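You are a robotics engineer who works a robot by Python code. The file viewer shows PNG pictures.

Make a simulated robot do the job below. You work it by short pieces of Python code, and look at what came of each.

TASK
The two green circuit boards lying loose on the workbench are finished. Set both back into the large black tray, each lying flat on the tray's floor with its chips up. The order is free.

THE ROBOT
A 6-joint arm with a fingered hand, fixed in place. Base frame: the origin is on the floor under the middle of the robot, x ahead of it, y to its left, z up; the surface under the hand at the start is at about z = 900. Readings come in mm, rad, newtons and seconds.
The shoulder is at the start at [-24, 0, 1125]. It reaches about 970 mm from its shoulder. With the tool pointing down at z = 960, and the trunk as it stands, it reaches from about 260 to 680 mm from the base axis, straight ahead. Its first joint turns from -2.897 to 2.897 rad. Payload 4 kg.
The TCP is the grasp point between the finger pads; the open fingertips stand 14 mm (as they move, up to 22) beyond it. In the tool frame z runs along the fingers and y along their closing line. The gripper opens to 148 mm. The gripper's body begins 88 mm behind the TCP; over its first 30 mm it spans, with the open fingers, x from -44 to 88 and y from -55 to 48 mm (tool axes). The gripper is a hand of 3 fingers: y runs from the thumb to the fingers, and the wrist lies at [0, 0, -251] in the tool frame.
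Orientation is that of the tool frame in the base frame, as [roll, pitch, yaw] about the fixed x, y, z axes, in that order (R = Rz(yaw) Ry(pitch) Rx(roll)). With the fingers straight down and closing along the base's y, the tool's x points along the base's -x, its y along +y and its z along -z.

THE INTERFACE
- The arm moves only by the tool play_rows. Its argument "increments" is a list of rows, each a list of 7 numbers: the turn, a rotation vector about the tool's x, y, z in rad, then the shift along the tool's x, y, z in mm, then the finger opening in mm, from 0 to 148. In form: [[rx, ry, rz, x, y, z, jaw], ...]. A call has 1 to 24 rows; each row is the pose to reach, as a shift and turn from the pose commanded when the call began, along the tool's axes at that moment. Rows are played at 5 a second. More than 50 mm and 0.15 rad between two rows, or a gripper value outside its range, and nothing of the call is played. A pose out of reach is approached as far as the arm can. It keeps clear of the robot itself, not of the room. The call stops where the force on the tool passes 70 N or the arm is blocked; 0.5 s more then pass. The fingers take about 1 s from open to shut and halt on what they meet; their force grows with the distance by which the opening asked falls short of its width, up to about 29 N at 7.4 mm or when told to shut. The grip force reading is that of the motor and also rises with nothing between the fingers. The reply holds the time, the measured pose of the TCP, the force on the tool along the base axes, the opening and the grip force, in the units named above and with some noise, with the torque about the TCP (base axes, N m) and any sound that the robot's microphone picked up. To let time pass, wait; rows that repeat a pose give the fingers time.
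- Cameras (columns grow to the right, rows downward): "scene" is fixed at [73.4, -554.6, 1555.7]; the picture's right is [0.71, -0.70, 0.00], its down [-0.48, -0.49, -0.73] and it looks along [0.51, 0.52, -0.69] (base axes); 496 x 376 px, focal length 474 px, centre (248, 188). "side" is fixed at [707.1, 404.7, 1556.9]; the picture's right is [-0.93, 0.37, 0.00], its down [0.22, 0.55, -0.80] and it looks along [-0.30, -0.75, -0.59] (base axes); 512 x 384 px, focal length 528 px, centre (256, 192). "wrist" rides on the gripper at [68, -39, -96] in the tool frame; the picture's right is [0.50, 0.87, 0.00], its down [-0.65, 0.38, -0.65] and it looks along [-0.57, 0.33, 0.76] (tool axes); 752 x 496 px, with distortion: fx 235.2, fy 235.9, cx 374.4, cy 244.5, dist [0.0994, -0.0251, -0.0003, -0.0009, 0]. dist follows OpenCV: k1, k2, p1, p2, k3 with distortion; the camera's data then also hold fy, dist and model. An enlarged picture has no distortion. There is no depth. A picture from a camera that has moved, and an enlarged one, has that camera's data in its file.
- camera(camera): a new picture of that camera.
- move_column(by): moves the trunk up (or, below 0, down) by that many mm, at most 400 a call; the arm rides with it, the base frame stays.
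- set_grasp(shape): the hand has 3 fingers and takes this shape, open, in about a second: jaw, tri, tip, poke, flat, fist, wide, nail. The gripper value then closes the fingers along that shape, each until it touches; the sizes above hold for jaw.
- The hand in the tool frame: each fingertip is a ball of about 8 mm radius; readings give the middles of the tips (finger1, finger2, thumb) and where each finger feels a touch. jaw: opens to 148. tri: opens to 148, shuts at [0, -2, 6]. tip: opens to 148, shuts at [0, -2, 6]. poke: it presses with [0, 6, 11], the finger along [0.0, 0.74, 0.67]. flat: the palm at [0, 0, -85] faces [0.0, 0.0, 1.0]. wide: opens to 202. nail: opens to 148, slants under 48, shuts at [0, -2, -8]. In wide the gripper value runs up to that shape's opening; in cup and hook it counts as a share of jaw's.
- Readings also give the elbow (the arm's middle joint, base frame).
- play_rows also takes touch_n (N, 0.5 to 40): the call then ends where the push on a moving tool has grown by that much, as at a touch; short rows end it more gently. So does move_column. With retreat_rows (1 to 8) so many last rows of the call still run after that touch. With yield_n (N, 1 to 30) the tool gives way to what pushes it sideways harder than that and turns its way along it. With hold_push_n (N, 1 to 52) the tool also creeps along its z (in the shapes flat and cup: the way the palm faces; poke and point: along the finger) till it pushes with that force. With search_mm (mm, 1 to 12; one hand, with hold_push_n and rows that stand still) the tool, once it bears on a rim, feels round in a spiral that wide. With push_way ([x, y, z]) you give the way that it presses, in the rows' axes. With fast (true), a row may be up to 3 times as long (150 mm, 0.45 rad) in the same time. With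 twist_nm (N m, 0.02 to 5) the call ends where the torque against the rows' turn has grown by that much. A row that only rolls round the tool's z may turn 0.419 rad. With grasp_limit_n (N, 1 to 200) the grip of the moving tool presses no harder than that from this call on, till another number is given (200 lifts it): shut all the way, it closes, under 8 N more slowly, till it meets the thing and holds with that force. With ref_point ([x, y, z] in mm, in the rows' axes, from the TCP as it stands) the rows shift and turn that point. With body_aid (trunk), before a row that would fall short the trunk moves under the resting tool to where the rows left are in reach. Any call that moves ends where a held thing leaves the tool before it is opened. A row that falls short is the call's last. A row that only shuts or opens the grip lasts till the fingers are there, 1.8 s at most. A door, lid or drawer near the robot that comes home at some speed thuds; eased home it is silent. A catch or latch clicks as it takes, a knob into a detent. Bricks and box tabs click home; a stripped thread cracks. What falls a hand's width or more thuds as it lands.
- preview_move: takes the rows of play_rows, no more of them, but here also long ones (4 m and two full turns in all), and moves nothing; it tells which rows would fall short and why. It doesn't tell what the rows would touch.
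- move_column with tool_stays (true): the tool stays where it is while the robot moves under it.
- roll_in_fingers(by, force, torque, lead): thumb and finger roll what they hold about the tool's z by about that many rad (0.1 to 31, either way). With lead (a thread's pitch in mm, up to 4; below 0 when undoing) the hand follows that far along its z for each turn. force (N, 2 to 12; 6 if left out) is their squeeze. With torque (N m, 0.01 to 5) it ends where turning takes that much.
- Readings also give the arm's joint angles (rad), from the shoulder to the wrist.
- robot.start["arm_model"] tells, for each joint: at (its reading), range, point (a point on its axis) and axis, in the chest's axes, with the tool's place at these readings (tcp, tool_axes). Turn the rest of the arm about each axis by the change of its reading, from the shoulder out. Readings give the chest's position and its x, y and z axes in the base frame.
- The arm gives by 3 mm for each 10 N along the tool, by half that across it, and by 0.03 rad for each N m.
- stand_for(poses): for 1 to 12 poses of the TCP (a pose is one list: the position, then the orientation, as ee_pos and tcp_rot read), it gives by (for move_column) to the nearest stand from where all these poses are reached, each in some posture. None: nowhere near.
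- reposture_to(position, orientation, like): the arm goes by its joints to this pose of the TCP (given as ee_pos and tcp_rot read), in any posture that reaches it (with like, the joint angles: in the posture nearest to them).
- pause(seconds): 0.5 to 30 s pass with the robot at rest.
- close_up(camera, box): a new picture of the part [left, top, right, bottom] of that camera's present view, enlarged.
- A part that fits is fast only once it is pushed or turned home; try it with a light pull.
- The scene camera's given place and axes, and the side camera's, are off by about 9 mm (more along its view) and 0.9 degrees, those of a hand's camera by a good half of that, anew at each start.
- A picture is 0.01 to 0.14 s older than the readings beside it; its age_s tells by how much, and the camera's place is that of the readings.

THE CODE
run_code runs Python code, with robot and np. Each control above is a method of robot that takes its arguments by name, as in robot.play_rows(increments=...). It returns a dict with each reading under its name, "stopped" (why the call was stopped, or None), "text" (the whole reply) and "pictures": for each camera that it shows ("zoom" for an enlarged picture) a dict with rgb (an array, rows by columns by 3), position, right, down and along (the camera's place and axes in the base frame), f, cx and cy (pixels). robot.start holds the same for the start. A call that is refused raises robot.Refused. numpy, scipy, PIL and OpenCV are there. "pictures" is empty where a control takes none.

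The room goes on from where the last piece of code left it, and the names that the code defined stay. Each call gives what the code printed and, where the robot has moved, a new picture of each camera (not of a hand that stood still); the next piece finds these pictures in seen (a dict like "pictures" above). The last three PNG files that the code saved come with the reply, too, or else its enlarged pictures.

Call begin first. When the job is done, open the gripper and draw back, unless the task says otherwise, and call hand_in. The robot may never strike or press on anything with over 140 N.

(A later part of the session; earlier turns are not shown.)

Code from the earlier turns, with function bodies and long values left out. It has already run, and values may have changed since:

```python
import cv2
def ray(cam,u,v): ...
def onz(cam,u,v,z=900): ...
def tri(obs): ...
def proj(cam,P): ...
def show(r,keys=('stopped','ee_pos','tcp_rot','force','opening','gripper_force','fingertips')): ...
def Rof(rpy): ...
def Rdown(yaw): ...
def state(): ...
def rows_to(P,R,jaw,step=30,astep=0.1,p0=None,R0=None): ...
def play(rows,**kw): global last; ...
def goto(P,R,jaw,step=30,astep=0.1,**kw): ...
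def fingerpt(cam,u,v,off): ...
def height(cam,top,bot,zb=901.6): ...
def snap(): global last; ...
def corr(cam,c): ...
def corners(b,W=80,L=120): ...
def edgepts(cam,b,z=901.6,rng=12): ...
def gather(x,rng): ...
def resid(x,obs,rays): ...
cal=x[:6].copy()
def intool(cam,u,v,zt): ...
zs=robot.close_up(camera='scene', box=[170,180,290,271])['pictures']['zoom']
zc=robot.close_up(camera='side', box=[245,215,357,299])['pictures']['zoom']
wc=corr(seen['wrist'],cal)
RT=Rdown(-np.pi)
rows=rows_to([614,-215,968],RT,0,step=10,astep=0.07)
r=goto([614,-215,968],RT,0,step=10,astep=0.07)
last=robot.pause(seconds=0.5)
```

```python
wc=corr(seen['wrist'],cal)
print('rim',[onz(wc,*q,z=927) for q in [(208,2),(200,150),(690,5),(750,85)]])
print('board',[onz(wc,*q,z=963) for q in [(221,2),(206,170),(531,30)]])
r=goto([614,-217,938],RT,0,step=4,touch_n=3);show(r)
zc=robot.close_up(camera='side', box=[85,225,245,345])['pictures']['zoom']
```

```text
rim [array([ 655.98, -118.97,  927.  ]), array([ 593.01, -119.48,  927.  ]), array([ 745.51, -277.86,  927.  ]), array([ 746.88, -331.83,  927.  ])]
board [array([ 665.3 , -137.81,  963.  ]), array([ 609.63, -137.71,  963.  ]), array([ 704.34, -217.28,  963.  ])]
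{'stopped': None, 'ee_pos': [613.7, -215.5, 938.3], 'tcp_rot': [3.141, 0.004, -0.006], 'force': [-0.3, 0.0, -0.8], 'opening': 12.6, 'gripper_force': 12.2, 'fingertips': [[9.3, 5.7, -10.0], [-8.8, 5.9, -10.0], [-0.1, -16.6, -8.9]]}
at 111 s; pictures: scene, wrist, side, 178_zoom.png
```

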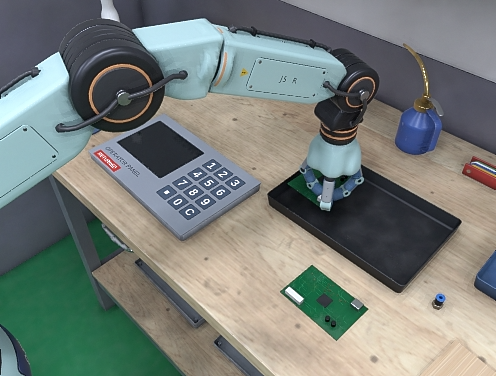

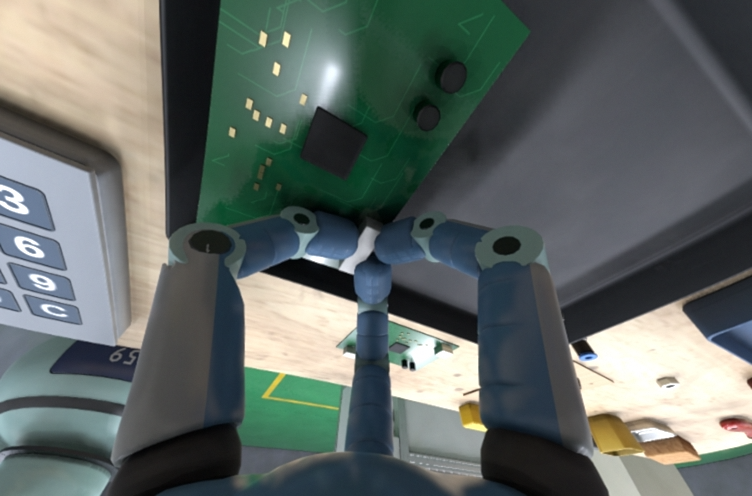

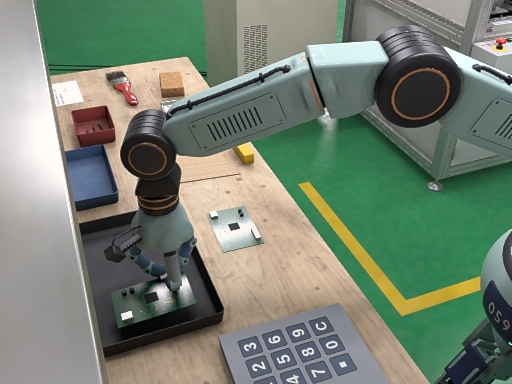

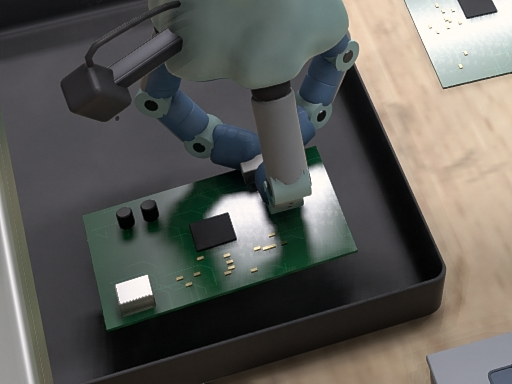

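```python
r=goto([614,-219,916],RT,0,step=3,touch_n=3);show(r)
if not r['stopped']:
    r=play([[0,0,0,0,0,0.75*i,0] for i in range(1,23)],touch_n=2)
print(r['text'])
zc=robot.close_up(camera='side', box=[85,225,245,345])['pictures']['zoom']
```

```text
{'stopped': None, 'ee_pos': [614.0, -219.9, 916.1], 'tcp_rot': [-3.137, -0.002, 0.003], 'force': [0.1, 0.3, -0.4], 'opening': 12.5, 'gripper_force': 12.0, 'fingertips': [[9.3, 5.7, -10.0], [-8.8, 5.9, -10.0], [-0.1, -16.6, -8.9]]}
time_s: 117.1
ee_pos: [614.4, -220.0, 905.5]
tcp_rot: [-3.137, -0.003, 0.003]
force: [0.0, -0.7, 0.7]
torque: [-0.03, -0.01, 0.01]
opening: 12.3
gripper_force: 11.8
shape: nail
fingertips: [[6.8, 6.3, -10.7], [-6.5, 7.6, -11.2], [-0.4, -15.1, -8.7]]
touch: [[4.7, 1.0, -5.5], [-3.0, 1.2, -6.0], [0.2, -10.0, -7.4]]
joint angles: [0.34, 0.951, 0.0, 0.939, 0.056, 1.126, 1.206]
elbow: [308.0, -109.0, 1268.1]
joints allow a turn about the tool's z of: [1.745, -4.189]
trunk travel left (down, up): [-275.0, 42.0]
chest position: [-54.4, -1.3, 1129.7]
chest axes: [[0.9912, 0.0, -0.1322], [0.0, 1.0, 0.0], [0.1322, 0.0, 0.9912]]
stopped in row 19: the force on the tool changed by as much as was asked; the commanded pose now lies on the row's line, as far along as the tool got
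at 117 s; pictures: scene, wrist, side, 182_zoom.png
```

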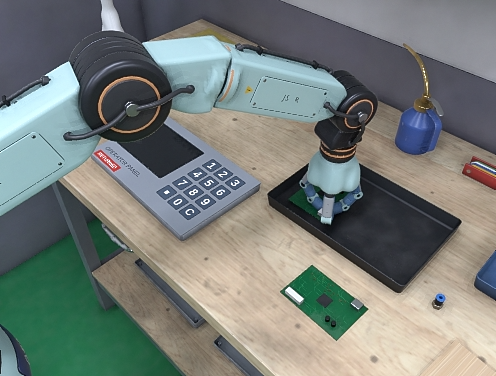

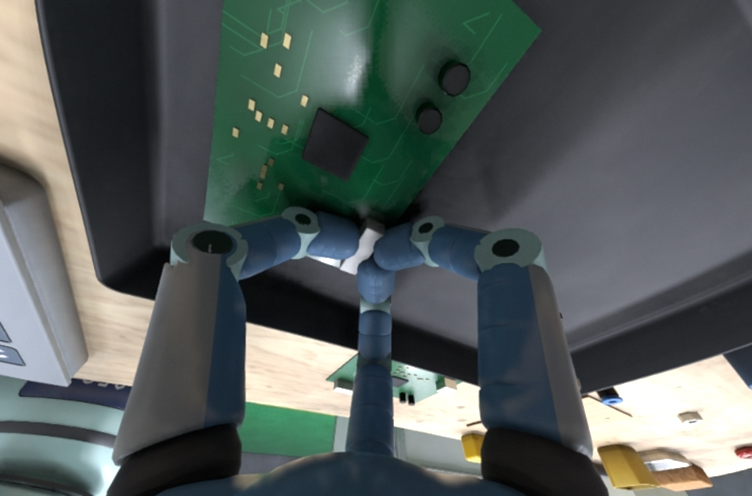

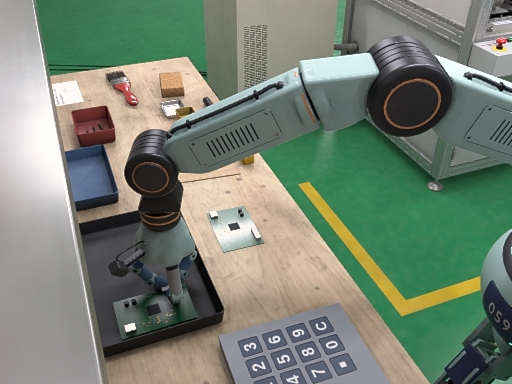

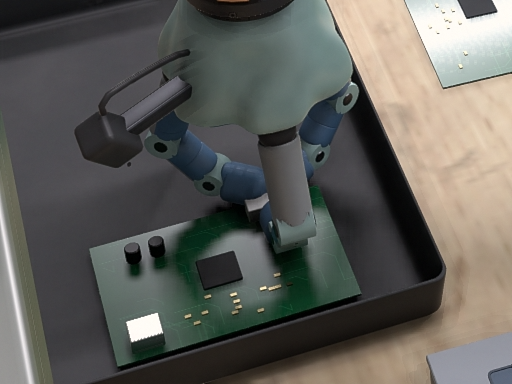

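```python
r=play([[0,0,0,0,0,-0.5,20],[0,0,0,0,0,-1,26],[0,0,0,0,0,-1.5,28],[0,0,0,0,0,-1.5,28]]);show(r);print(r.get('touch'))
r=play([[0,0,0,0,0,-z,28] for z in (3,7,12,20,30,45,60,75)]);show(r)
last=robot.pause(seconds=0.5)
zc=robot.close_up(camera='side', box=[85,235,245,355])['pictures']['zoom']
```

```text
{'stopped': None, 'ee_pos': [616.0, -220.1, 906.3], 'tcp_rot': [-3.137, -0.003, 0.003], 'force': [1.1, -0.9, -0.2], 'opening': 26.5, 'gripper_force': 0.1, 'fingertips': [[18.7, 11.1, -8.2], [-19.0, 10.0, -8.7], [0.6, -21.5, -7.6]]}
None
{'stopped': None, 'ee_pos': [614.2, -221.0, 981.3], 'tcp_rot': [-3.137, -0.003, 0.003], 'force': [-0.3, 0.1, -0.1], 'opening': 26.7, 'gripper_force': 0.1, 'fingertips': [[18.7, 11.1, -8.2], [-19.8, 11.3, -8.4], [0.6, -21.5, -7.6]]}
at 121 s; pictures: scene, wrist, side, 187_zoom.png
```

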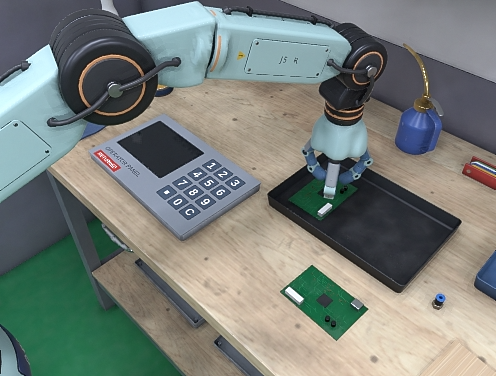

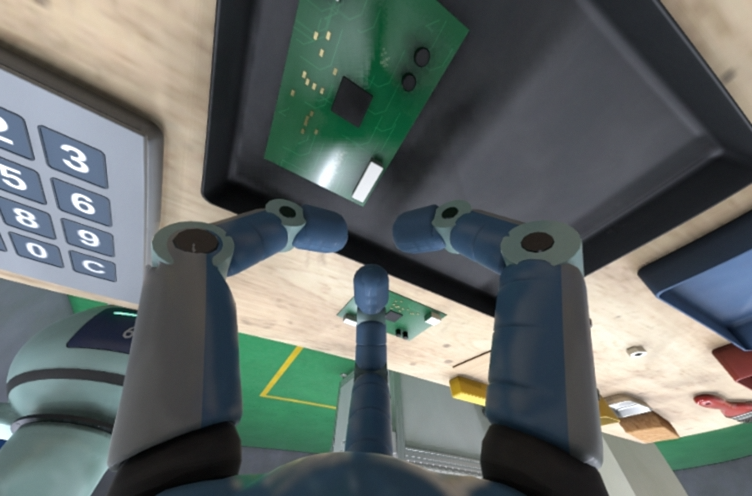

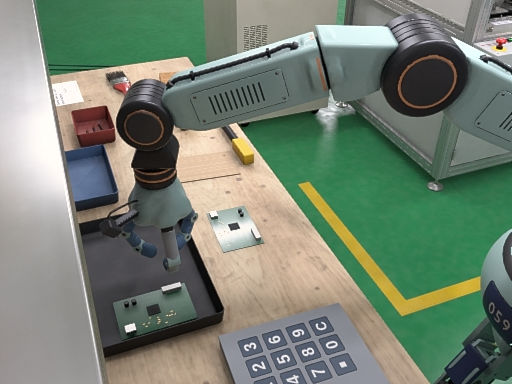

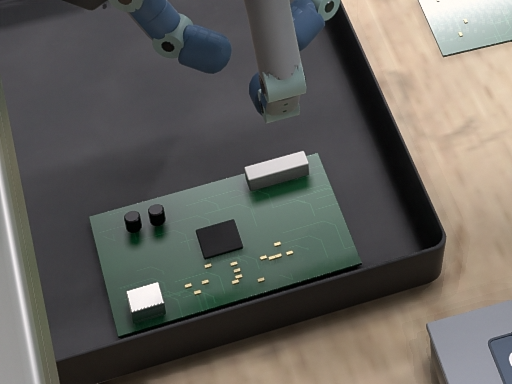

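```python
wc=corr(seen['wrist'],cal)
print('A in tray',[onz(wc,*q,z=905) for q in [(264,156),(362,208),(470,31)]])
RB=Rdown(np.radians(-271.55))
rows=rows_to([425.7,-297.5,975],RB,32,step=20,astep=0.1)
print(robot.preview_move(increments=rows)['text'])
r=goto([425.7,-297.5,975],RB,32,step=20,astep=0.1);show(r)
r=goto([425.7,-297.5,932],RB,32,step=8);show(r)
last=robot.pause(seconds=1.5);print(last['text'])
zw3=corr(robot.close_up(camera='wrist', box=[290,150,460,290])['pictures']['zoom'],cal)
```

```text
A in tray [array([ 586.32, -146.19,  905.  ]), array([ 584.64, -225.64,  905.  ]), array([ 705.57, -224.39,  905.  ])]
every row is in reach
fingertips at the last pose, as now bent (base frame): [[416.0, -316.0, 983.0], [417.0, -278.0, 983.0], [449.0, -298.0, 983.0]]
{'stopped': None, 'ee_pos': [426.7, -296.9, 973.6], 'tcp_rot': [-3.14, -0.004, -1.596], 'force': [0.2, -0.5, 0.4], 'opening': 30.4, 'gripper_force': 0.0, 'fingertips': [[21.2, 12.1, -8.0], [-20.9, 12.1, -7.4], [0.0, -23.8, -7.5]]}
{'stopped': None, 'ee_pos': [426.9, -298.9, 931.9], 'tcp_rot': [-3.138, -0.002, -1.596], 'force': [0.1, 0.2, 0.2], 'opening': 30.4, 'gripper_force': 0.0, 'fingertips': [[21.2, 12.1, -8.0], [-20.9, 12.1, -7.4], [0.0, -23.8, -7.5]]}
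time_s: 128.5
ee_pos: [426.9, -298.8, 932.2]
tcp_rot: [-3.138, -0.002, -1.596]
force: [0.6, 0.4, -0.1]
mean force: [0.13, -0.21, -0.08]
torque: [0.0, -0.04, 0.0]
opening: 30.4
gripper_force: 0.2
shape: nail
fingertips: [[21.2, 12.1, -8.0], [-20.9, 12.1, -7.4], [0.0, -23.8, -7.5]]
joint angles: [0.597, 0.562, 0.0, 1.66, 0.103, 0.806, 2.501]
elbow: [206.4, -129.9, 1396.0]
trunk travel left (down, up): [-275.0, 42.0]
chest position: [-54.4, -1.3, 1129.7]
chest axes: [[0.9912, 0.0, -0.1322], [0.0, 1.0, 0.0], [0.1322, 0.0, 0.9912]]
at 129 s; pictures: scene, wrist, side, 193_zoom.png
```

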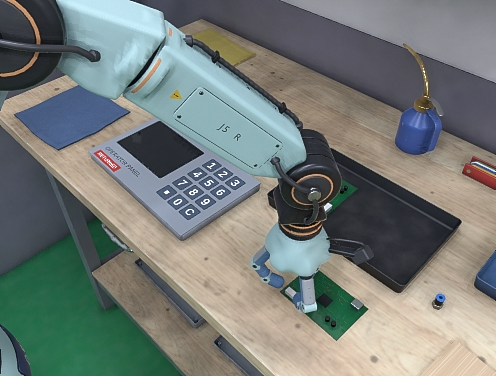

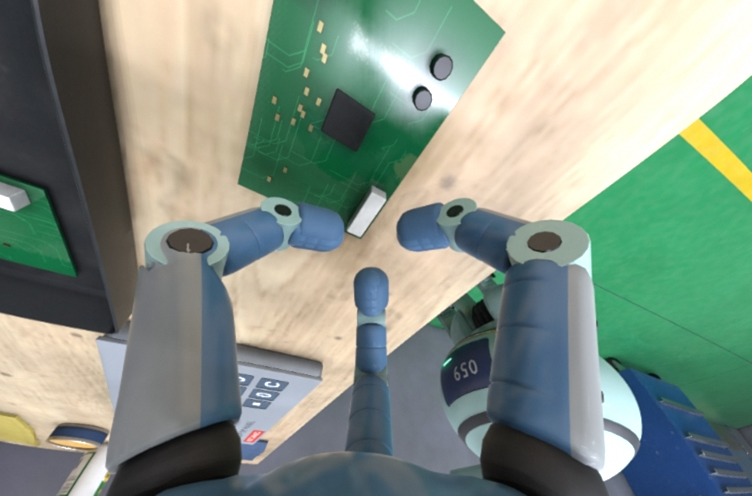

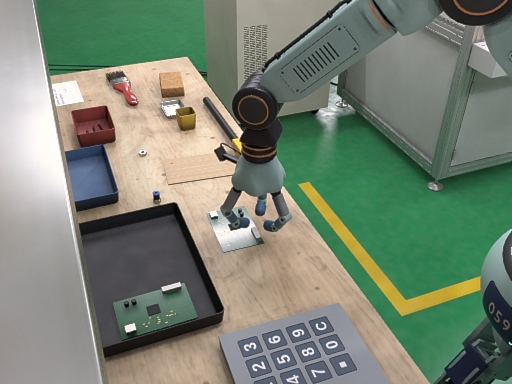

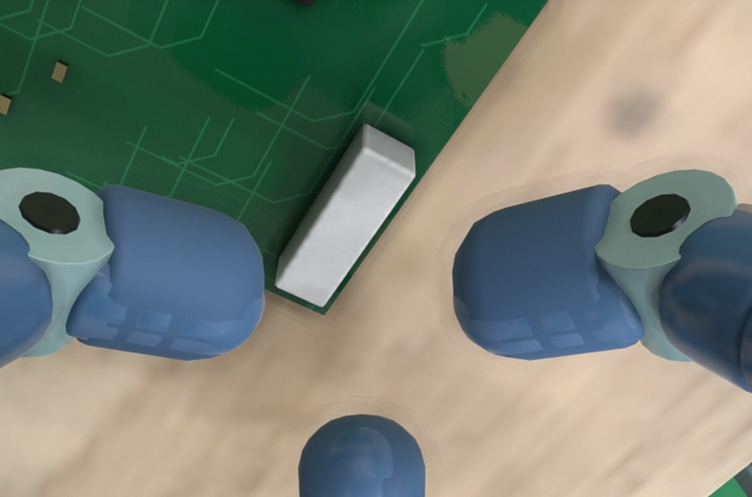

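```python
pts=np.array([intool(zw3,*q,last['ee_pos'][2]-910) for q in [(361,147),(416,175),(323,308),(276,285)]]);print(pts,pts.mean(0))
c=pts.mean(0);dx,dy=c[0]+2,c[1]+4.7
print(dx,dy)
assert abs(dx)<4 and abs(dy)<4
r=play([[0,0,0,dx,dy,z,32] for z in (3,7,11,15,18,21,23)],touch_n=3);show(r)
if not r['stopped']:
    r=play([[0,0,0,0,0,0.7*i,32] for i in range(1,19)],touch_n=1.5)
print(r['text'])
zw3=corr(robot.close_up(camera='wrist', box=[290,170,460,310])['pictures']['zoom'],cal)
```

```text
[[ 14.14  -7.27  22.2 ]
 [ 14.25   2.63  22.2 ]
 [-17.12   2.62  22.2 ]
 [-16.69  -6.9   22.2 ]] [-1.35 -2.23 22.2 ]
0.6455333624332926 2.468558166968945
{'stopped': None, 'ee_pos': [425.1, -298.3, 910.9], 'tcp_rot': [-3.138, -0.002, -1.596], 'force': [0.4, -0.2, -0.2], 'opening': 30.4, 'gripper_force': 0.2, 'fingertips': [[21.2, 12.1, -8.0], [-20.9, 12.1, -7.4], [0.0, -23.8, -7.5]]}
time_s: 133.9
ee_pos: [423.6, -300.2, 901.6]
tcp_rot: [-3.137, -0.004, -1.596]
force: [-0.8, 0.4, -0.8]
torque: [-0.02, 0.0, -0.05]
opening: 31.5
gripper_force: 0.0
shape: nail
fingertips: [[21.2, 12.1, -8.0], [-20.9, 12.1, -7.4], [0.0, -23.8, -7.5]]
joint angles: [0.595, 0.613, 0.0, 1.679, 0.11, 0.738, 2.492]
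elbow: [215.3, -139.2, 1382.5]
joints allow a turn about the tool's z of: [0.524, -5.411]
trunk travel left (down, up): [-275.0, 42.0]
chest position: [-54.4, -1.3, 1129.7]
chest axes: [[0.9912, 0.0, -0.1322], [0.0, 1.0, 0.0], [0.1322, 0.0, 0.9912]]
stopped in row 16: the force on the tool changed by as much as was asked; the commanded pose now lies on the row's line, as far along as the tool got
at 134 s; pictures: scene, wrist, side, 197_zoom.png
```

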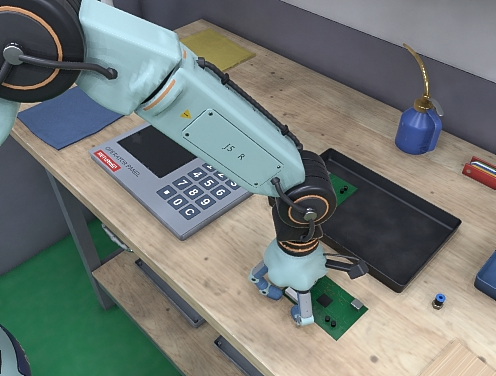

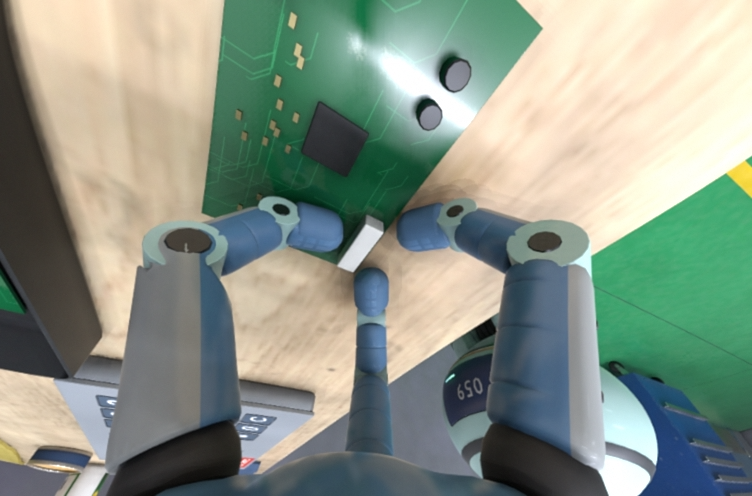

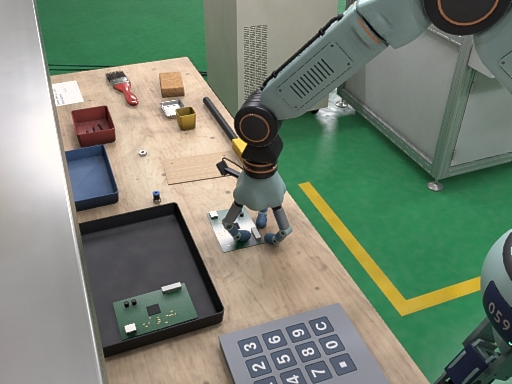

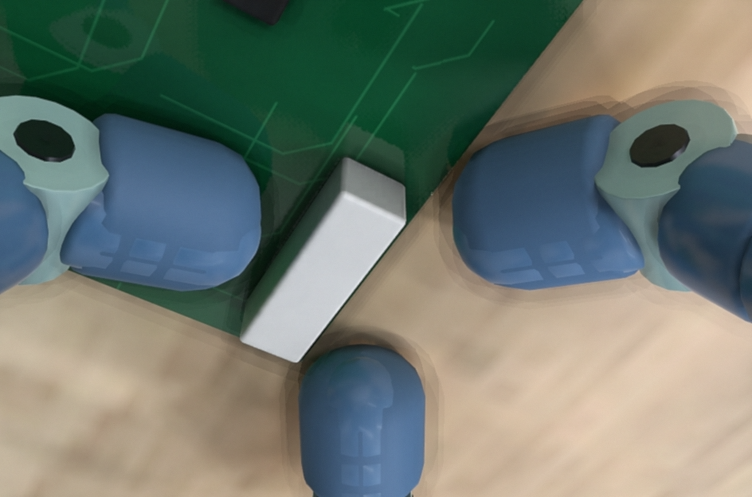

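```python
pts=np.array([intool(zw3,*q,-8) for q in [(342,189),(406,219),(298,363),(240,340)]]);print(pts.mean(0))
r=play([[0,0,0,0,-1,0.5,32]]*2);show(r);print(r.get('touch'))
r=play([[0,0,0,0,0,0,0]]*3,grasp_limit_n=8);show(r);print(r.get('touch'))
r=play([[0,0,0,0,0,0,0]]*2,grasp_limit_n=12);show(r);print(r.get('touch'))
r=play([[0,0,0,0,0,-1.5*i,0] for i in range(1,9)]+[[0,0,0,0,0,-12,0]]*3)
print(r['text'])
zs=robot.close_up(camera='scene', box=[255,250,380,345])['pictures']['zoom']
```

```text
[-4.31 -5.85 -8.  ]
{'stopped': None, 'ee_pos': [423.6, -300.2, 901.6], 'tcp_rot': [-3.137, -0.004, -1.596], 'force': [0.5, -0.4, 1.2], 'opening': 31.5, 'gripper_force': 0.0, 'fingertips': [[21.2, 12.1, -8.0], [-20.9, 12.1, -7.4], [0.0, -23.8, -7.5]]}
None
{'stopped': None, 'ee_pos': [424.3, -299.1, 901.4], 'tcp_rot': [-3.137, -0.004, -1.596], 'force': [-1.9, 0.0, 4.1], 'opening': 9.5, 'gripper_force': 4.3, 'fingertips': [[6.8, 5.8, -5.8], [-5.6, 3.6, -7.2], [-0.8, -21.2, -8.2]]}
[[3.7, 1.4, 0.1], None, [-0.9, -14.3, -6.7]]
{'stopped': None, 'ee_pos': [424.7, -298.8, 901.8], 'tcp_rot': [-3.139, -0.004, -1.593], 'force': [0.2, 0.1, 2.1], 'opening': 9.4, 'gripper_force': 12.0, 'fingertips': [[5.4, 7.3, -8.2], [-5.6, 4.2, -9.2], [0.0, -19.5, -9.0]]}
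[[2.2, 1.6, -2.6], None, [-0.6, -13.9, -6.8]]
time_s: 138.7
ee_pos: [424.1, -297.7, 912.4]
tcp_rot: [-3.139, -0.005, -1.596]
force: [-0.6, 0.5, -0.4]
mean force: [0.02, 0.11, -0.57]
torque: [0.02, 0.04, 0.03]
opening: 8.5
gripper_force: 11.7
shape: nail
fingertips: [[4.6, 6.5, -7.6], [-5.6, 4.2, -9.2], [-0.1, -19.7, -8.3]]
touch: [[2.6, 3.0, -2.1], -, [-1.2, -13.8, -5.5]]
joint angles: [0.597, 0.593, 0.0, 1.674, 0.106, 0.763, 2.496]
elbow: [208.5, -137.1, 1383.8]
joints allow a turn about the tool's z of: [0.524, -5.411]
trunk travel left (down, up): [-275.0, 42.0]
chest position: [-54.3, -1.3, 1129.7]
chest axes: [[0.9912, 0.0, -0.1323], [0.0, 1.0, 0.0], [0.1323, 0.0, 0.9912]]
at 139 s; pictures: scene, wrist, side, 203_zoom.png
```

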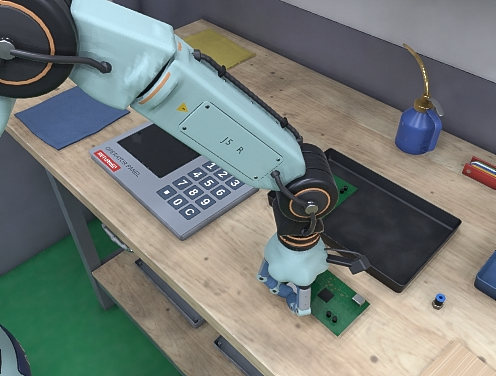

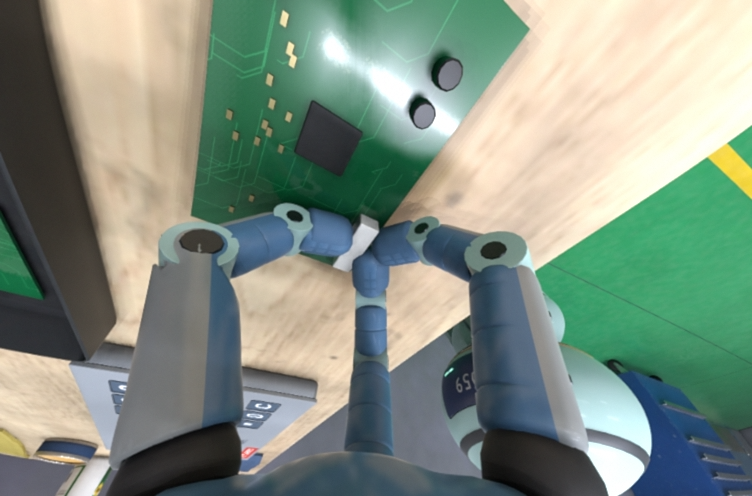

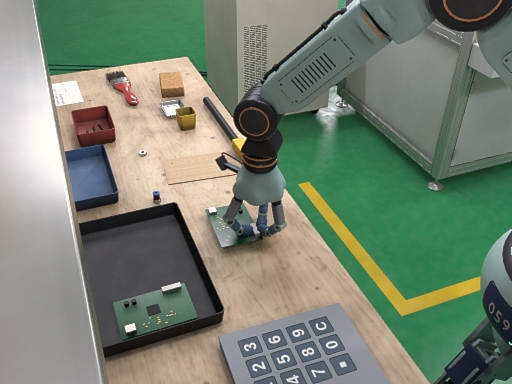

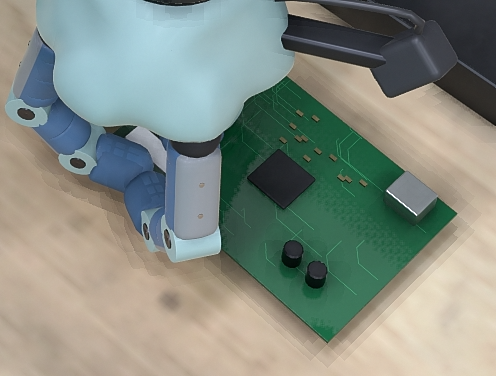

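```python
wa=seen['wrist']
last=robot.pause(seconds=4);print(last['text'])
wb=robot.camera(camera='wrist')['pictures']['wrist']
def shift(a,b,box):
    x0,y0,x1,y1=box
    A=cv2.cvtColor(a['rgb'][y0:y1,x0:x1],cv2.COLOR_RGB2GRAY).astype(np.float32);B=cv2.cvtColor(b['rgb'][y0:y1,x0:x1],cv2.COLOR_RGB2GRAY).astype(np.float32)
    return np.round(cv2.phaseCorrelate(A,B,cv2.createHanningWindow(A.shape[::-1],cv2.CV_32F))[0],2)
print(shift(wa,wb,(415,42,479,106)),shift(wa,wb,(280,90,376,186)))
zw3=corr(robot.close_up(camera='wrist', box=[290,170,460,310])['pictures']['zoom'],cal)
zc=robot.close_up(camera='side', box=[200,190,296,262])['pictures']['zoom']
```

```text
time_s: 142.7
ee_pos: [424.1, -297.7, 912.3]
tcp_rot: [-3.139, -0.005, -1.596]
force: [0.2, 0.6, -0.5]
mean force: [-0.02, -0.12, -0.43]
torque: [0.0, 0.04, 0.03]
opening: 8.2
gripper_force: 11.8
shape: nail
fingertips: [[5.0, 5.4, -7.3], [-5.4, 2.9, -8.0], [-0.1, -19.7, -8.3]]
touch: [[1.8, 1.4, -1.9], -, [-1.1, -14.5, -6.9]]
joint angles: [0.597, 0.593, 0.0, 1.674, 0.106, 0.763, 2.496]
elbow: [208.5, -137.1, 1383.8]
trunk travel left (down, up): [-275.0, 42.0]
chest position: [-54.3, -1.3, 1129.7]
chest axes: [[0.9912, 0.0, -0.1322], [0.0, 1.0, 0.0], [0.1322, 0.0, 0.9912]]
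[-1.07 -1.13] [-0.88  0.01]
at 143 s; pictures: scene, wrist, side, 207_zoom.png, 208_zoom.png
```

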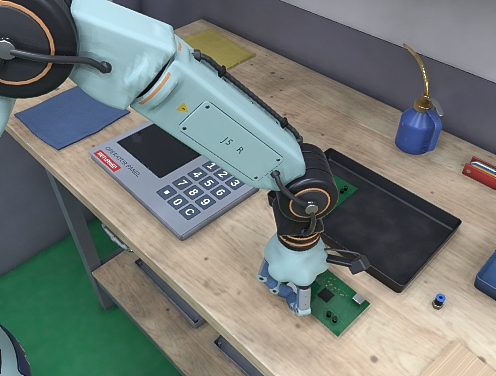

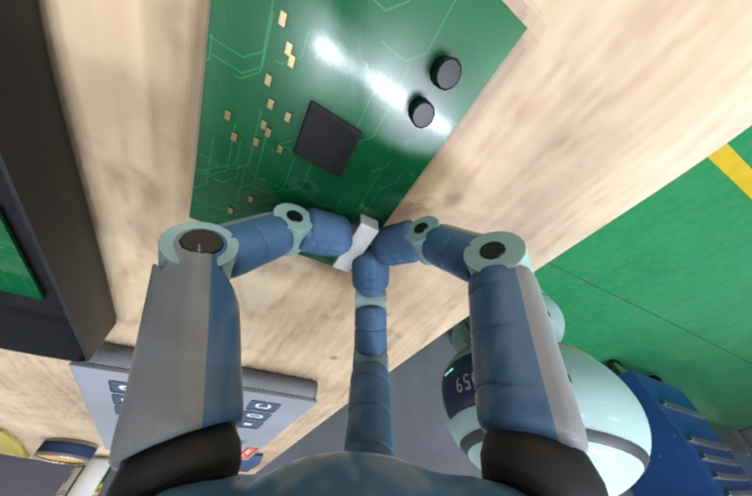

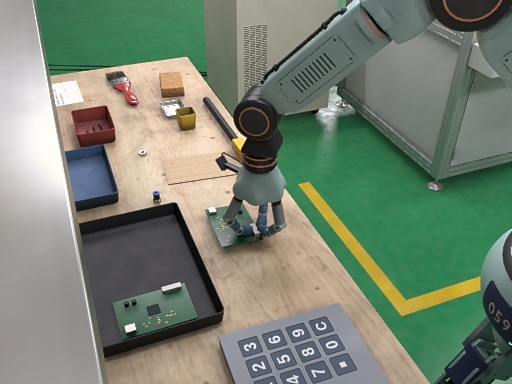

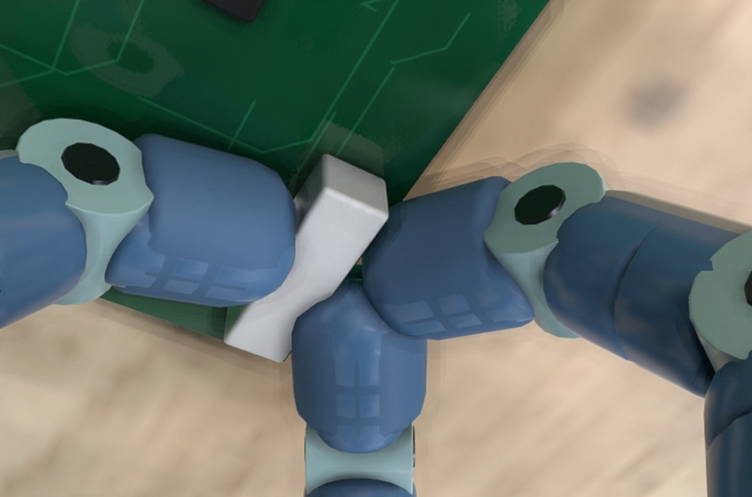

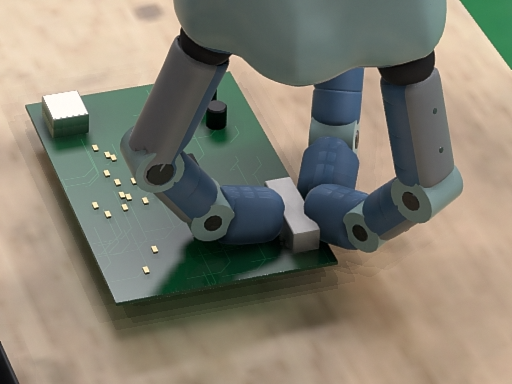

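```python
prev=wb
for i in range(2):
    last=robot.pause(seconds=4)
    w=robot.camera(camera='wrist')['pictures']['wrist']
    print(shift(prev,w,(415,42,479,106)),shift(prev,w,(280,90,376,186)),last['opening'],last['gripper_force'],last.get('touch'));prev=w
r=play([[0,0,0,0,-10,-2,0],[0,0,0,0,-20,-4,0],[0,0,0,0,-10,-2,0],[0,0,0,0,0,0,0],[0,0,0,0,0,0,0],[0,0,0,0,0,0,0]]);show(r)
w=robot.camera(camera='wrist')['pictures']['wrist']
print(shift(prev,w,(415,42,479,106)),shift(prev,w,(280,90,376,186)),last.get('touch'))
```

```text
[-1.78 -1.  ] [-1.15 -0.05] 8.1 11.9 [[2.0, 2.0, -1.7], None, [-0.1, -14.8, -5.2]]
[0.04 0.02] [0.03 0.08] 8.1 12.1 [[2.1, 2.1, -2.5], None, [-1.3, -14.0, -5.0]]
{'stopped': None, 'ee_pos': [425.2, -297.9, 913.4], 'tcp_rot': [-3.139, -0.005, -1.596], 'force': [-1.0, 0.4, 0.0], 'opening': 8.1, 'gripper_force': 11.6, 'fingertips': [[6.1, 5.9, -7.2], [-5.4, 2.9, -8.0], [-0.1, -19.7, -8.3]]}
[-0.64 -0.27] [ 0.04 -0.19] [[2.2, 2.2, -1.8], None, [-0.3, -13.8, -5.2]]
at 152 s; pictures: scene, wrist, side
```

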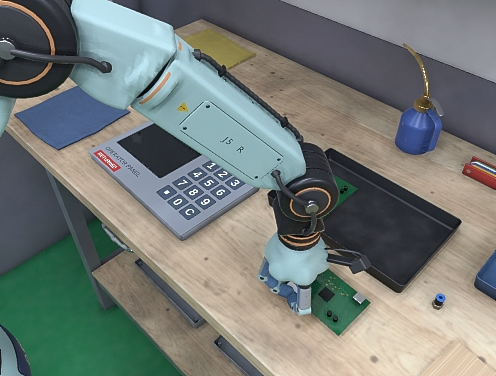

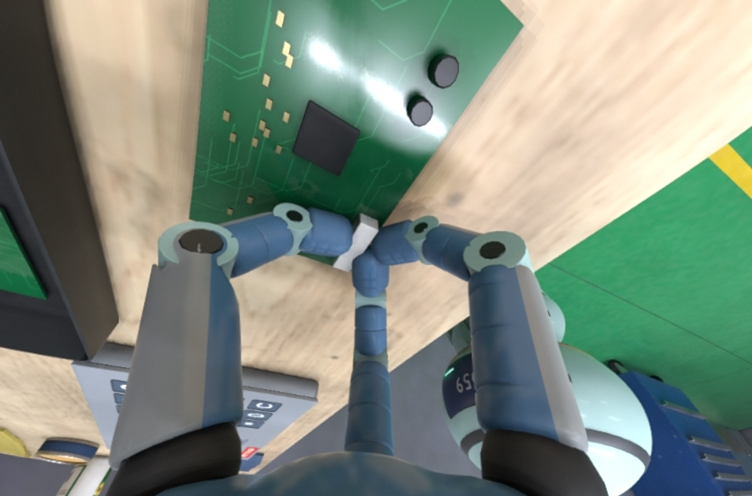

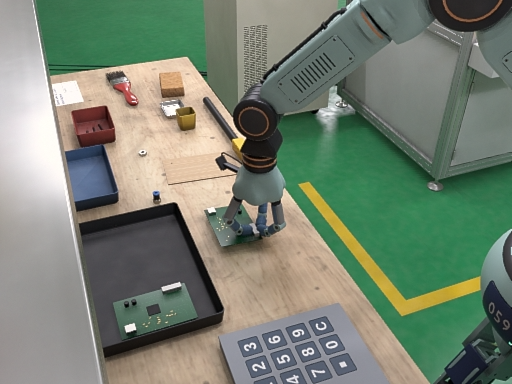

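```python
wc=corr(seen['wrist'],cal)
print([intool(wc,*q,0) for q in [(522,25),(192,214),(208,2),(400,205)]])
print(robot.stand_for(poses=[[595,-268,903,np.pi,0,-np.pi/2]])['text'])
r=play([[0,0,0,0,0,-4*i,0] for i in range(1,12)]+[[0,0,0,0,0,-44,0]]);show(r)
w=robot.camera(camera='wrist')['pictures']['wrist'];print(shift(prev,w,(415,42,479,106)),shift(prev,w,(280,90,376,186)),last.get('touch'))
if not r['stopped'] and r['opening']>6:
    RB2=Rdown(np.radians(-270.5))
    r=goto([595,-268,957],RB2,0,step=8,touch_n=6);show(r)
    last=robot.pause(seconds=0.5)
zc=robot.close_up(camera='side', box=[75,195,245,345])['pictures']['zoom']
```

```text
[array([90.26, -2.72,  0.  ]), array([-26.67, -78.28,   0.  ]), array([ 51.11, -78.34,   0.  ]), array([26.57,  0.54,  0.  ])]
by: 0.0
{'stopped': None, 'ee_pos': [425.0, -298.6, 956.9], 'tcp_rot': [-3.138, -0.004, -1.595], 'force': [-0.9, -0.2, -0.6], 'opening': 8.1, 'gripper_force': 11.8, 'fingertips': [[6.1, 5.9, -7.2], [-5.4, 2.9, -8.0], [-0.1, -19.7, -8.3]]}
[-1.67 -1.18] [-0.8  -0.42] [[1.9, 2.5, -1.7], None, [0.1, -13.9, -5.7]]
{'stopped': None, 'ee_pos': [595.1, -268.2, 956.5], 'tcp_rot': [3.137, 0.004, -1.584], 'force': [0.5, -0.4, -0.2], 'opening': 7.5, 'gripper_force': 12.7, 'fingertips': [[5.6, 3.9, -8.2], [-6.1, 4.0, -7.8], [0.4, -18.2, -7.9]]}
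at 162 s; pictures: scene, wrist, side, 222_zoom.png
```

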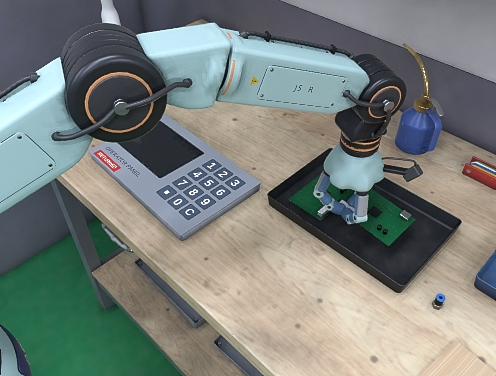

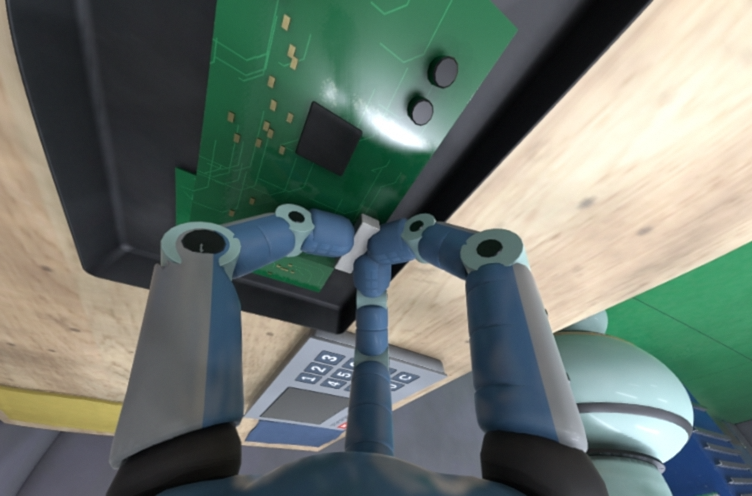

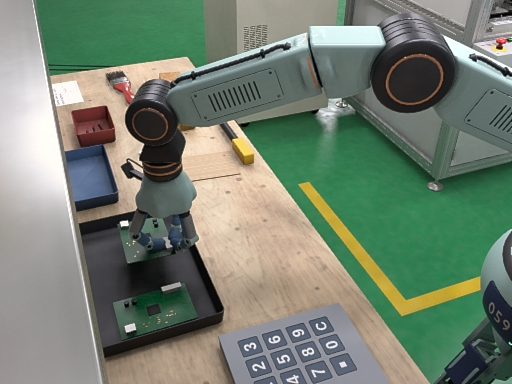

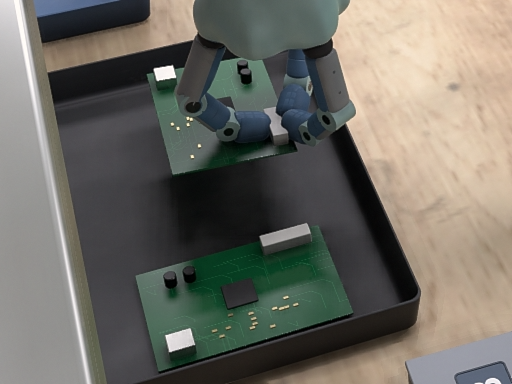

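```python
r=goto([595,-269,916],RB2,0,step=3.5,touch_n=3);show(r)
if not r['stopped']:
    r=play([[0,0,0,0,0,0.75*i,0] for i in range(1,23)],touch_n=2)
print(r['text'])
zc=robot.close_up(camera='side', box=[75,195,245,345])['pictures']['zoom']
zs=robot.close_up(camera='scene', box=[280,160,440,280])['pictures']['zoom']
```

```text
{'stopped': None, 'ee_pos': [595.0, -269.4, 916.9], 'tcp_rot': [-3.14, -0.001, -1.576], 'force': [-0.2, -0.1, 0.2], 'opening': 7.5, 'gripper_force': 12.2, 'fingertips': [[5.6, 3.9, -8.2], [-6.1, 4.0, -7.8], [0.4, -18.2, -7.9]]}
time_s: 169.0
ee_pos: [594.8, -269.0, 905.5]
tcp_rot: [-3.14, -0.003, -1.576]
force: [0.4, -0.3, 0.4]
torque: [-0.01, 0.04, 0.0]
opening: 7.6
gripper_force: 12.4
shape: nail
fingertips: [[5.4, 4.2, -7.4], [-6.1, 4.0, -7.8], [0.4, -18.2, -7.9]]
touch: [-, -, [0.0, -12.7, -6.5]]
joint angles: [0.415, 0.946, 0.0, 0.953, 0.056, 1.119, 2.71]
elbow: [294.7, -133.8, 1269.6]
joints allow a turn about the tool's z of: [0.175, -5.585]
trunk travel left (down, up): [-275.0, 42.0]
chest position: [-54.4, -1.3, 1129.7]
chest axes: [[0.9912, 0.0, -0.1322], [0.0, 1.0, 0.0], [0.1322, 0.0, 0.9912]]
stopped in row 17: the force on the tool changed by as much as was asked; the commanded pose now lies on the row's line, as far along as the tool got
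at 169 s; pictures: scene, wrist, side, 226_zoom.png, 227_zoom.png
```

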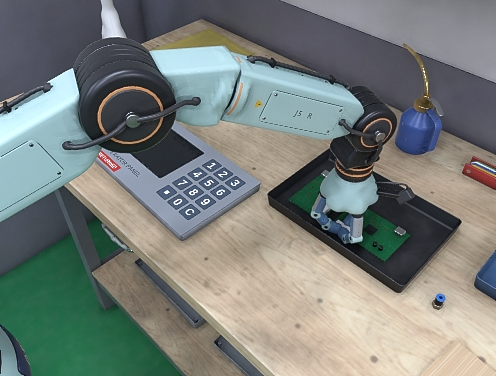

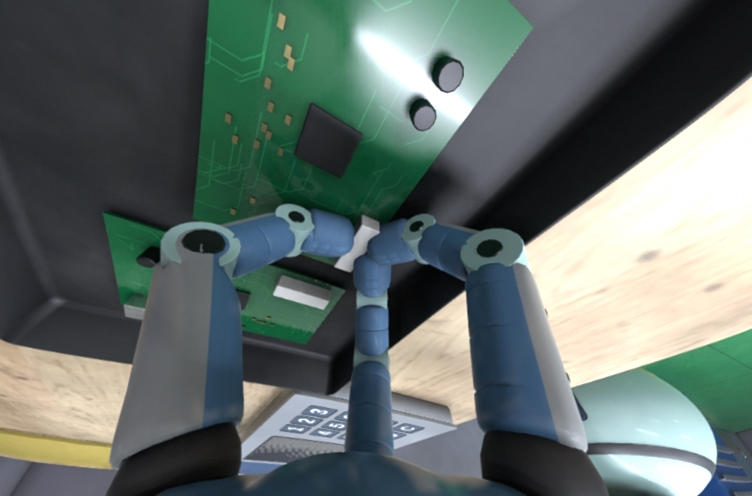

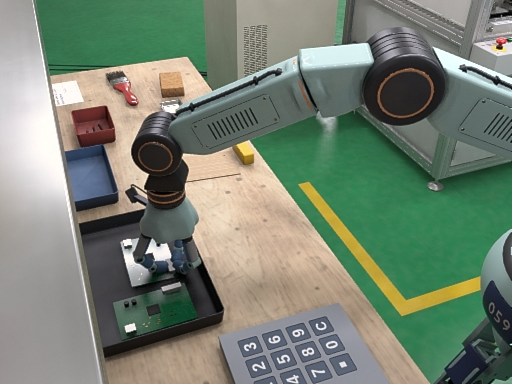

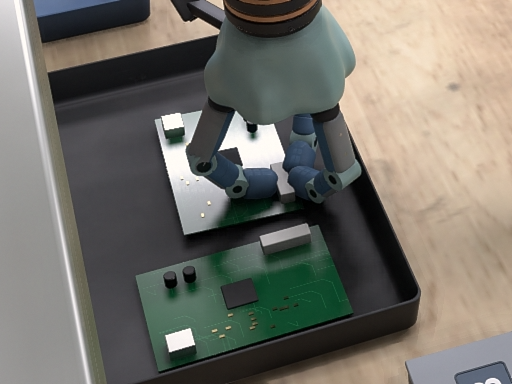

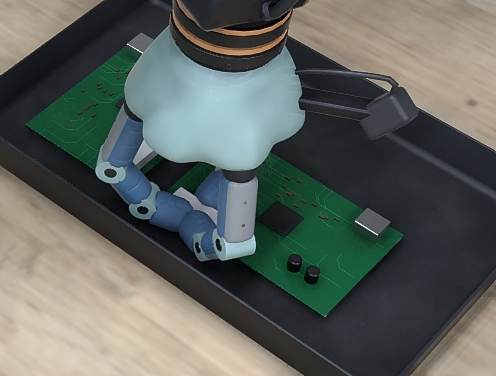

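```python
r=play([[0,0,0,0,0,0,16],[0,0,0,0,0,-0.5,24],[0,0,0,0,0,-1,30],[0,0,0,0,0,-1.5,30],[0,0,0,0,0,-1.5,30]],touch_n=8);show(r);print(r.get('touch'))
r=play([[0,0,0,0,0,-z,30] for z in (2,5,9,14,20,30,45,60,75,90)]);show(r)
last=robot.pause(seconds=0.5)
zc=robot.close_up(camera='side', box=[75,195,245,345])['pictures']['zoom']
zs=robot.close_up(camera='scene', box=[270,150,450,285])['pictures']['zoom']
```

```text
{'stopped': None, 'ee_pos': [595.0, -270.3, 907.4], 'tcp_rot': [-3.14, -0.001, -1.576], 'force': [0.1, 1.0, 0.2], 'opening': 29.2, 'gripper_force': 0.1, 'fingertips': [[19.5, 12.9, -7.2], [-20.4, 11.8, -7.8], [-0.3, -22.6, -8.0]]}
None
{'stopped': None, 'ee_pos': [594.5, -269.5, 997.6], 'tcp_rot': [-3.14, -0.003, -1.576], 'force': [0.3, -0.2, 0.3], 'opening': 29.2, 'gripper_force': 0.0, 'fingertips': [[19.5, 12.9, -7.2], [-20.4, 11.8, -7.8], [-0.3, -22.6, -8.0]]}
at 174 s; pictures: scene, wrist, side, 232_zoom.png, 233_zoom.png
```

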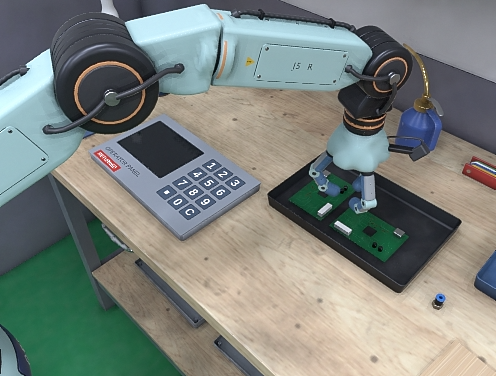

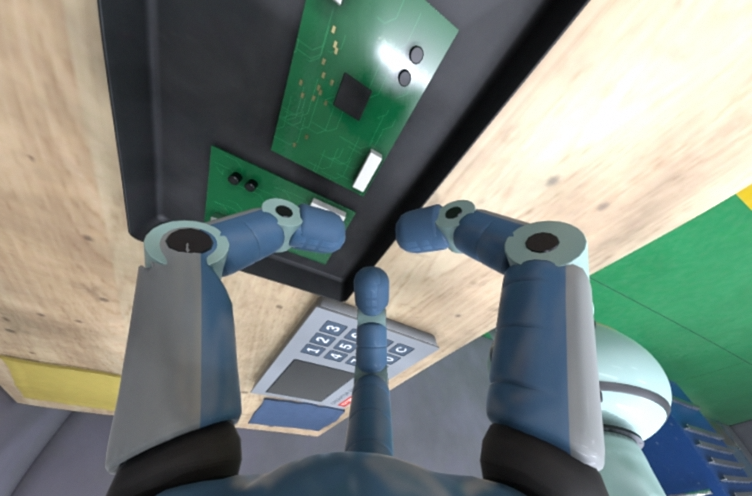

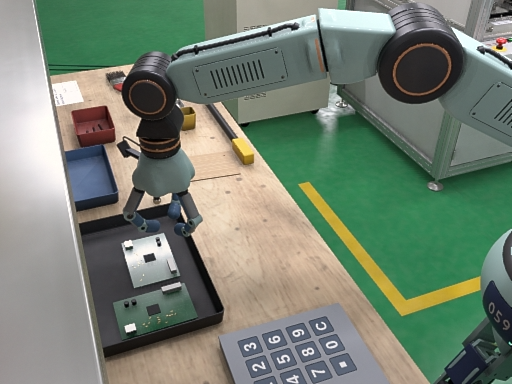

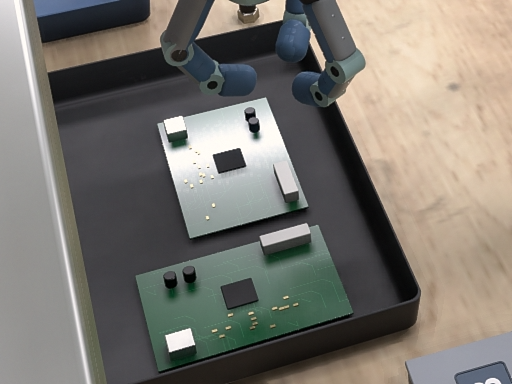

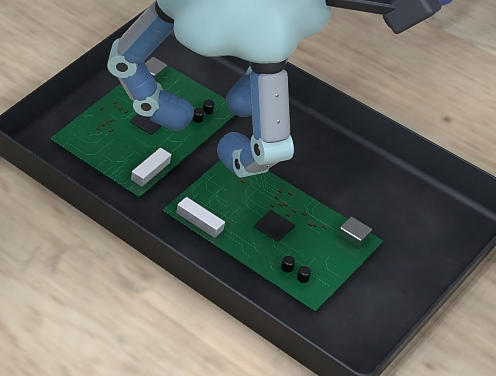

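```python
r=goto([540,-230,1110],Rdown(np.radians(-250)),30);show(r)
r=goto([450,60,1180],Rdown(np.radians(-130)),30);show(r)
last=robot.set_grasp(shape='jaw')
last=robot.pause(seconds=3);show(last)
zc=robot.close_up(camera='side', box=[90,222,250,342])['pictures']['zoom']
zs=robot.close_up(camera='scene', box=[275,160,425,274])['pictures']['zoom']
```

```text
{'stopped': None, 'ee_pos': [539.4, -228.6, 1110.5], 'tcp_rot': [-3.136, 0.004, -1.225], 'force': [0.0, 1.3, -0.6], 'opening': 29.2, 'gripper_force': 0.1, 'fingertips': [[19.5, 12.9, -7.2], [-20.4, 11.8, -7.8], [-0.3, -22.6, -8.0]]}
{'stopped': None, 'ee_pos': [450.5, 59.7, 1179.5], 'tcp_rot': [3.138, 0.01, 0.877], 'force': [-0.8, 0.1, -0.2], 'opening': 29.2, 'gripper_force': 0.1, 'fingertips': [[19.5, 12.9, -7.2], [-20.4, 11.8, -7.8], [-0.3, -22.6, -8.0]]}
{'stopped': None, 'ee_pos': [450.7, 59.3, 1179.4], 'tcp_rot': [3.14, 0.01, 0.875], 'force': [-0.6, 0.3, 0.1], 'opening': 146.6, 'gripper_force': 0.0, 'fingertips': [[71.3, 40.5, 5.5], [-70.5, 41.3, 5.6], [0.4, -81.6, 4.9]]}
at 184 s; pictures: scene, wrist, side, 239_zoom.png, 240_zoom.png
```

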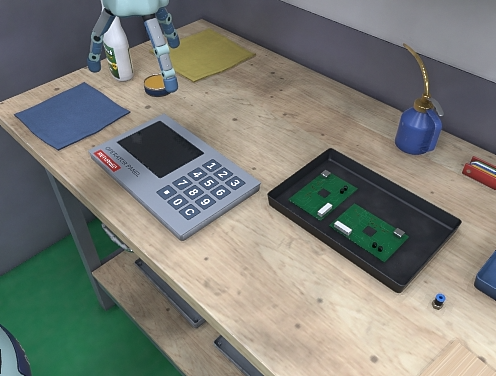

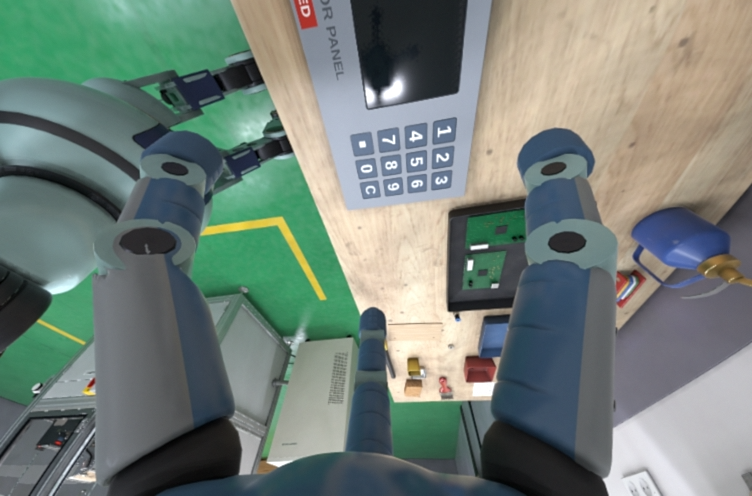

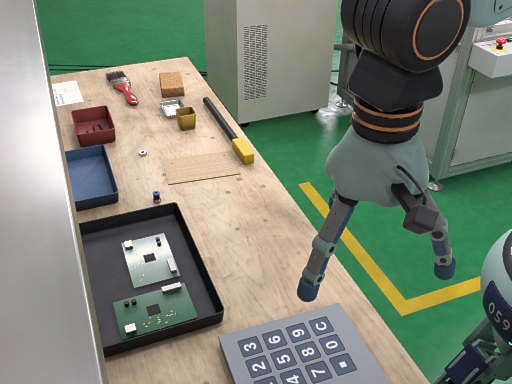

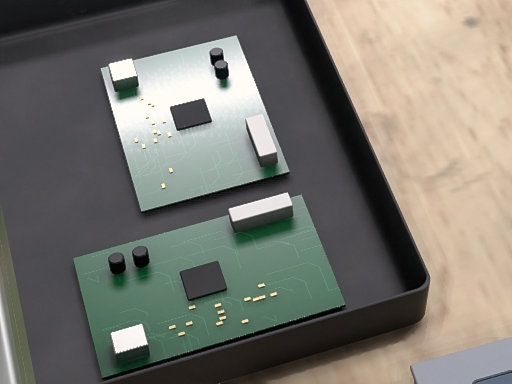

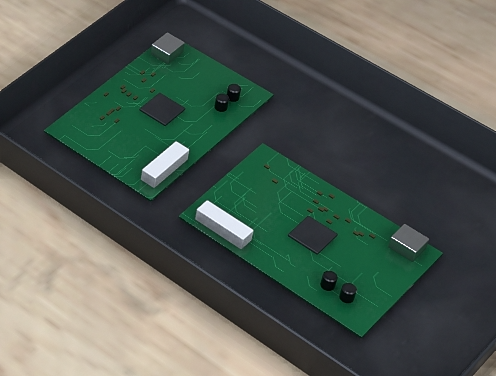

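```python
for a,b in [((44,132),(345,305)),((152,199),(302,195)),((274,95),(74,258)),((179,216),(289,171)),((263,143),(141,210)),((443,252),(101,68)),((362,335),(237,36))]:
    print(tri([(zs,*a),(zc,*b)])[0])
```

```text
[ 589.79 -142.44  904.31]
[ 590.75 -221.67  905.67]
[ 709.23 -220.43  906.9 ]
[ 592.06 -240.68  905.68]
[ 671.19 -240.22  907.13]
[ 671.38 -358.96  907.36]
[ 592.38 -359.28  906.22]
at 184 s; pictures: none, as the robot has not moved
```

Request:
hand_in()

```text
Handed in.
```

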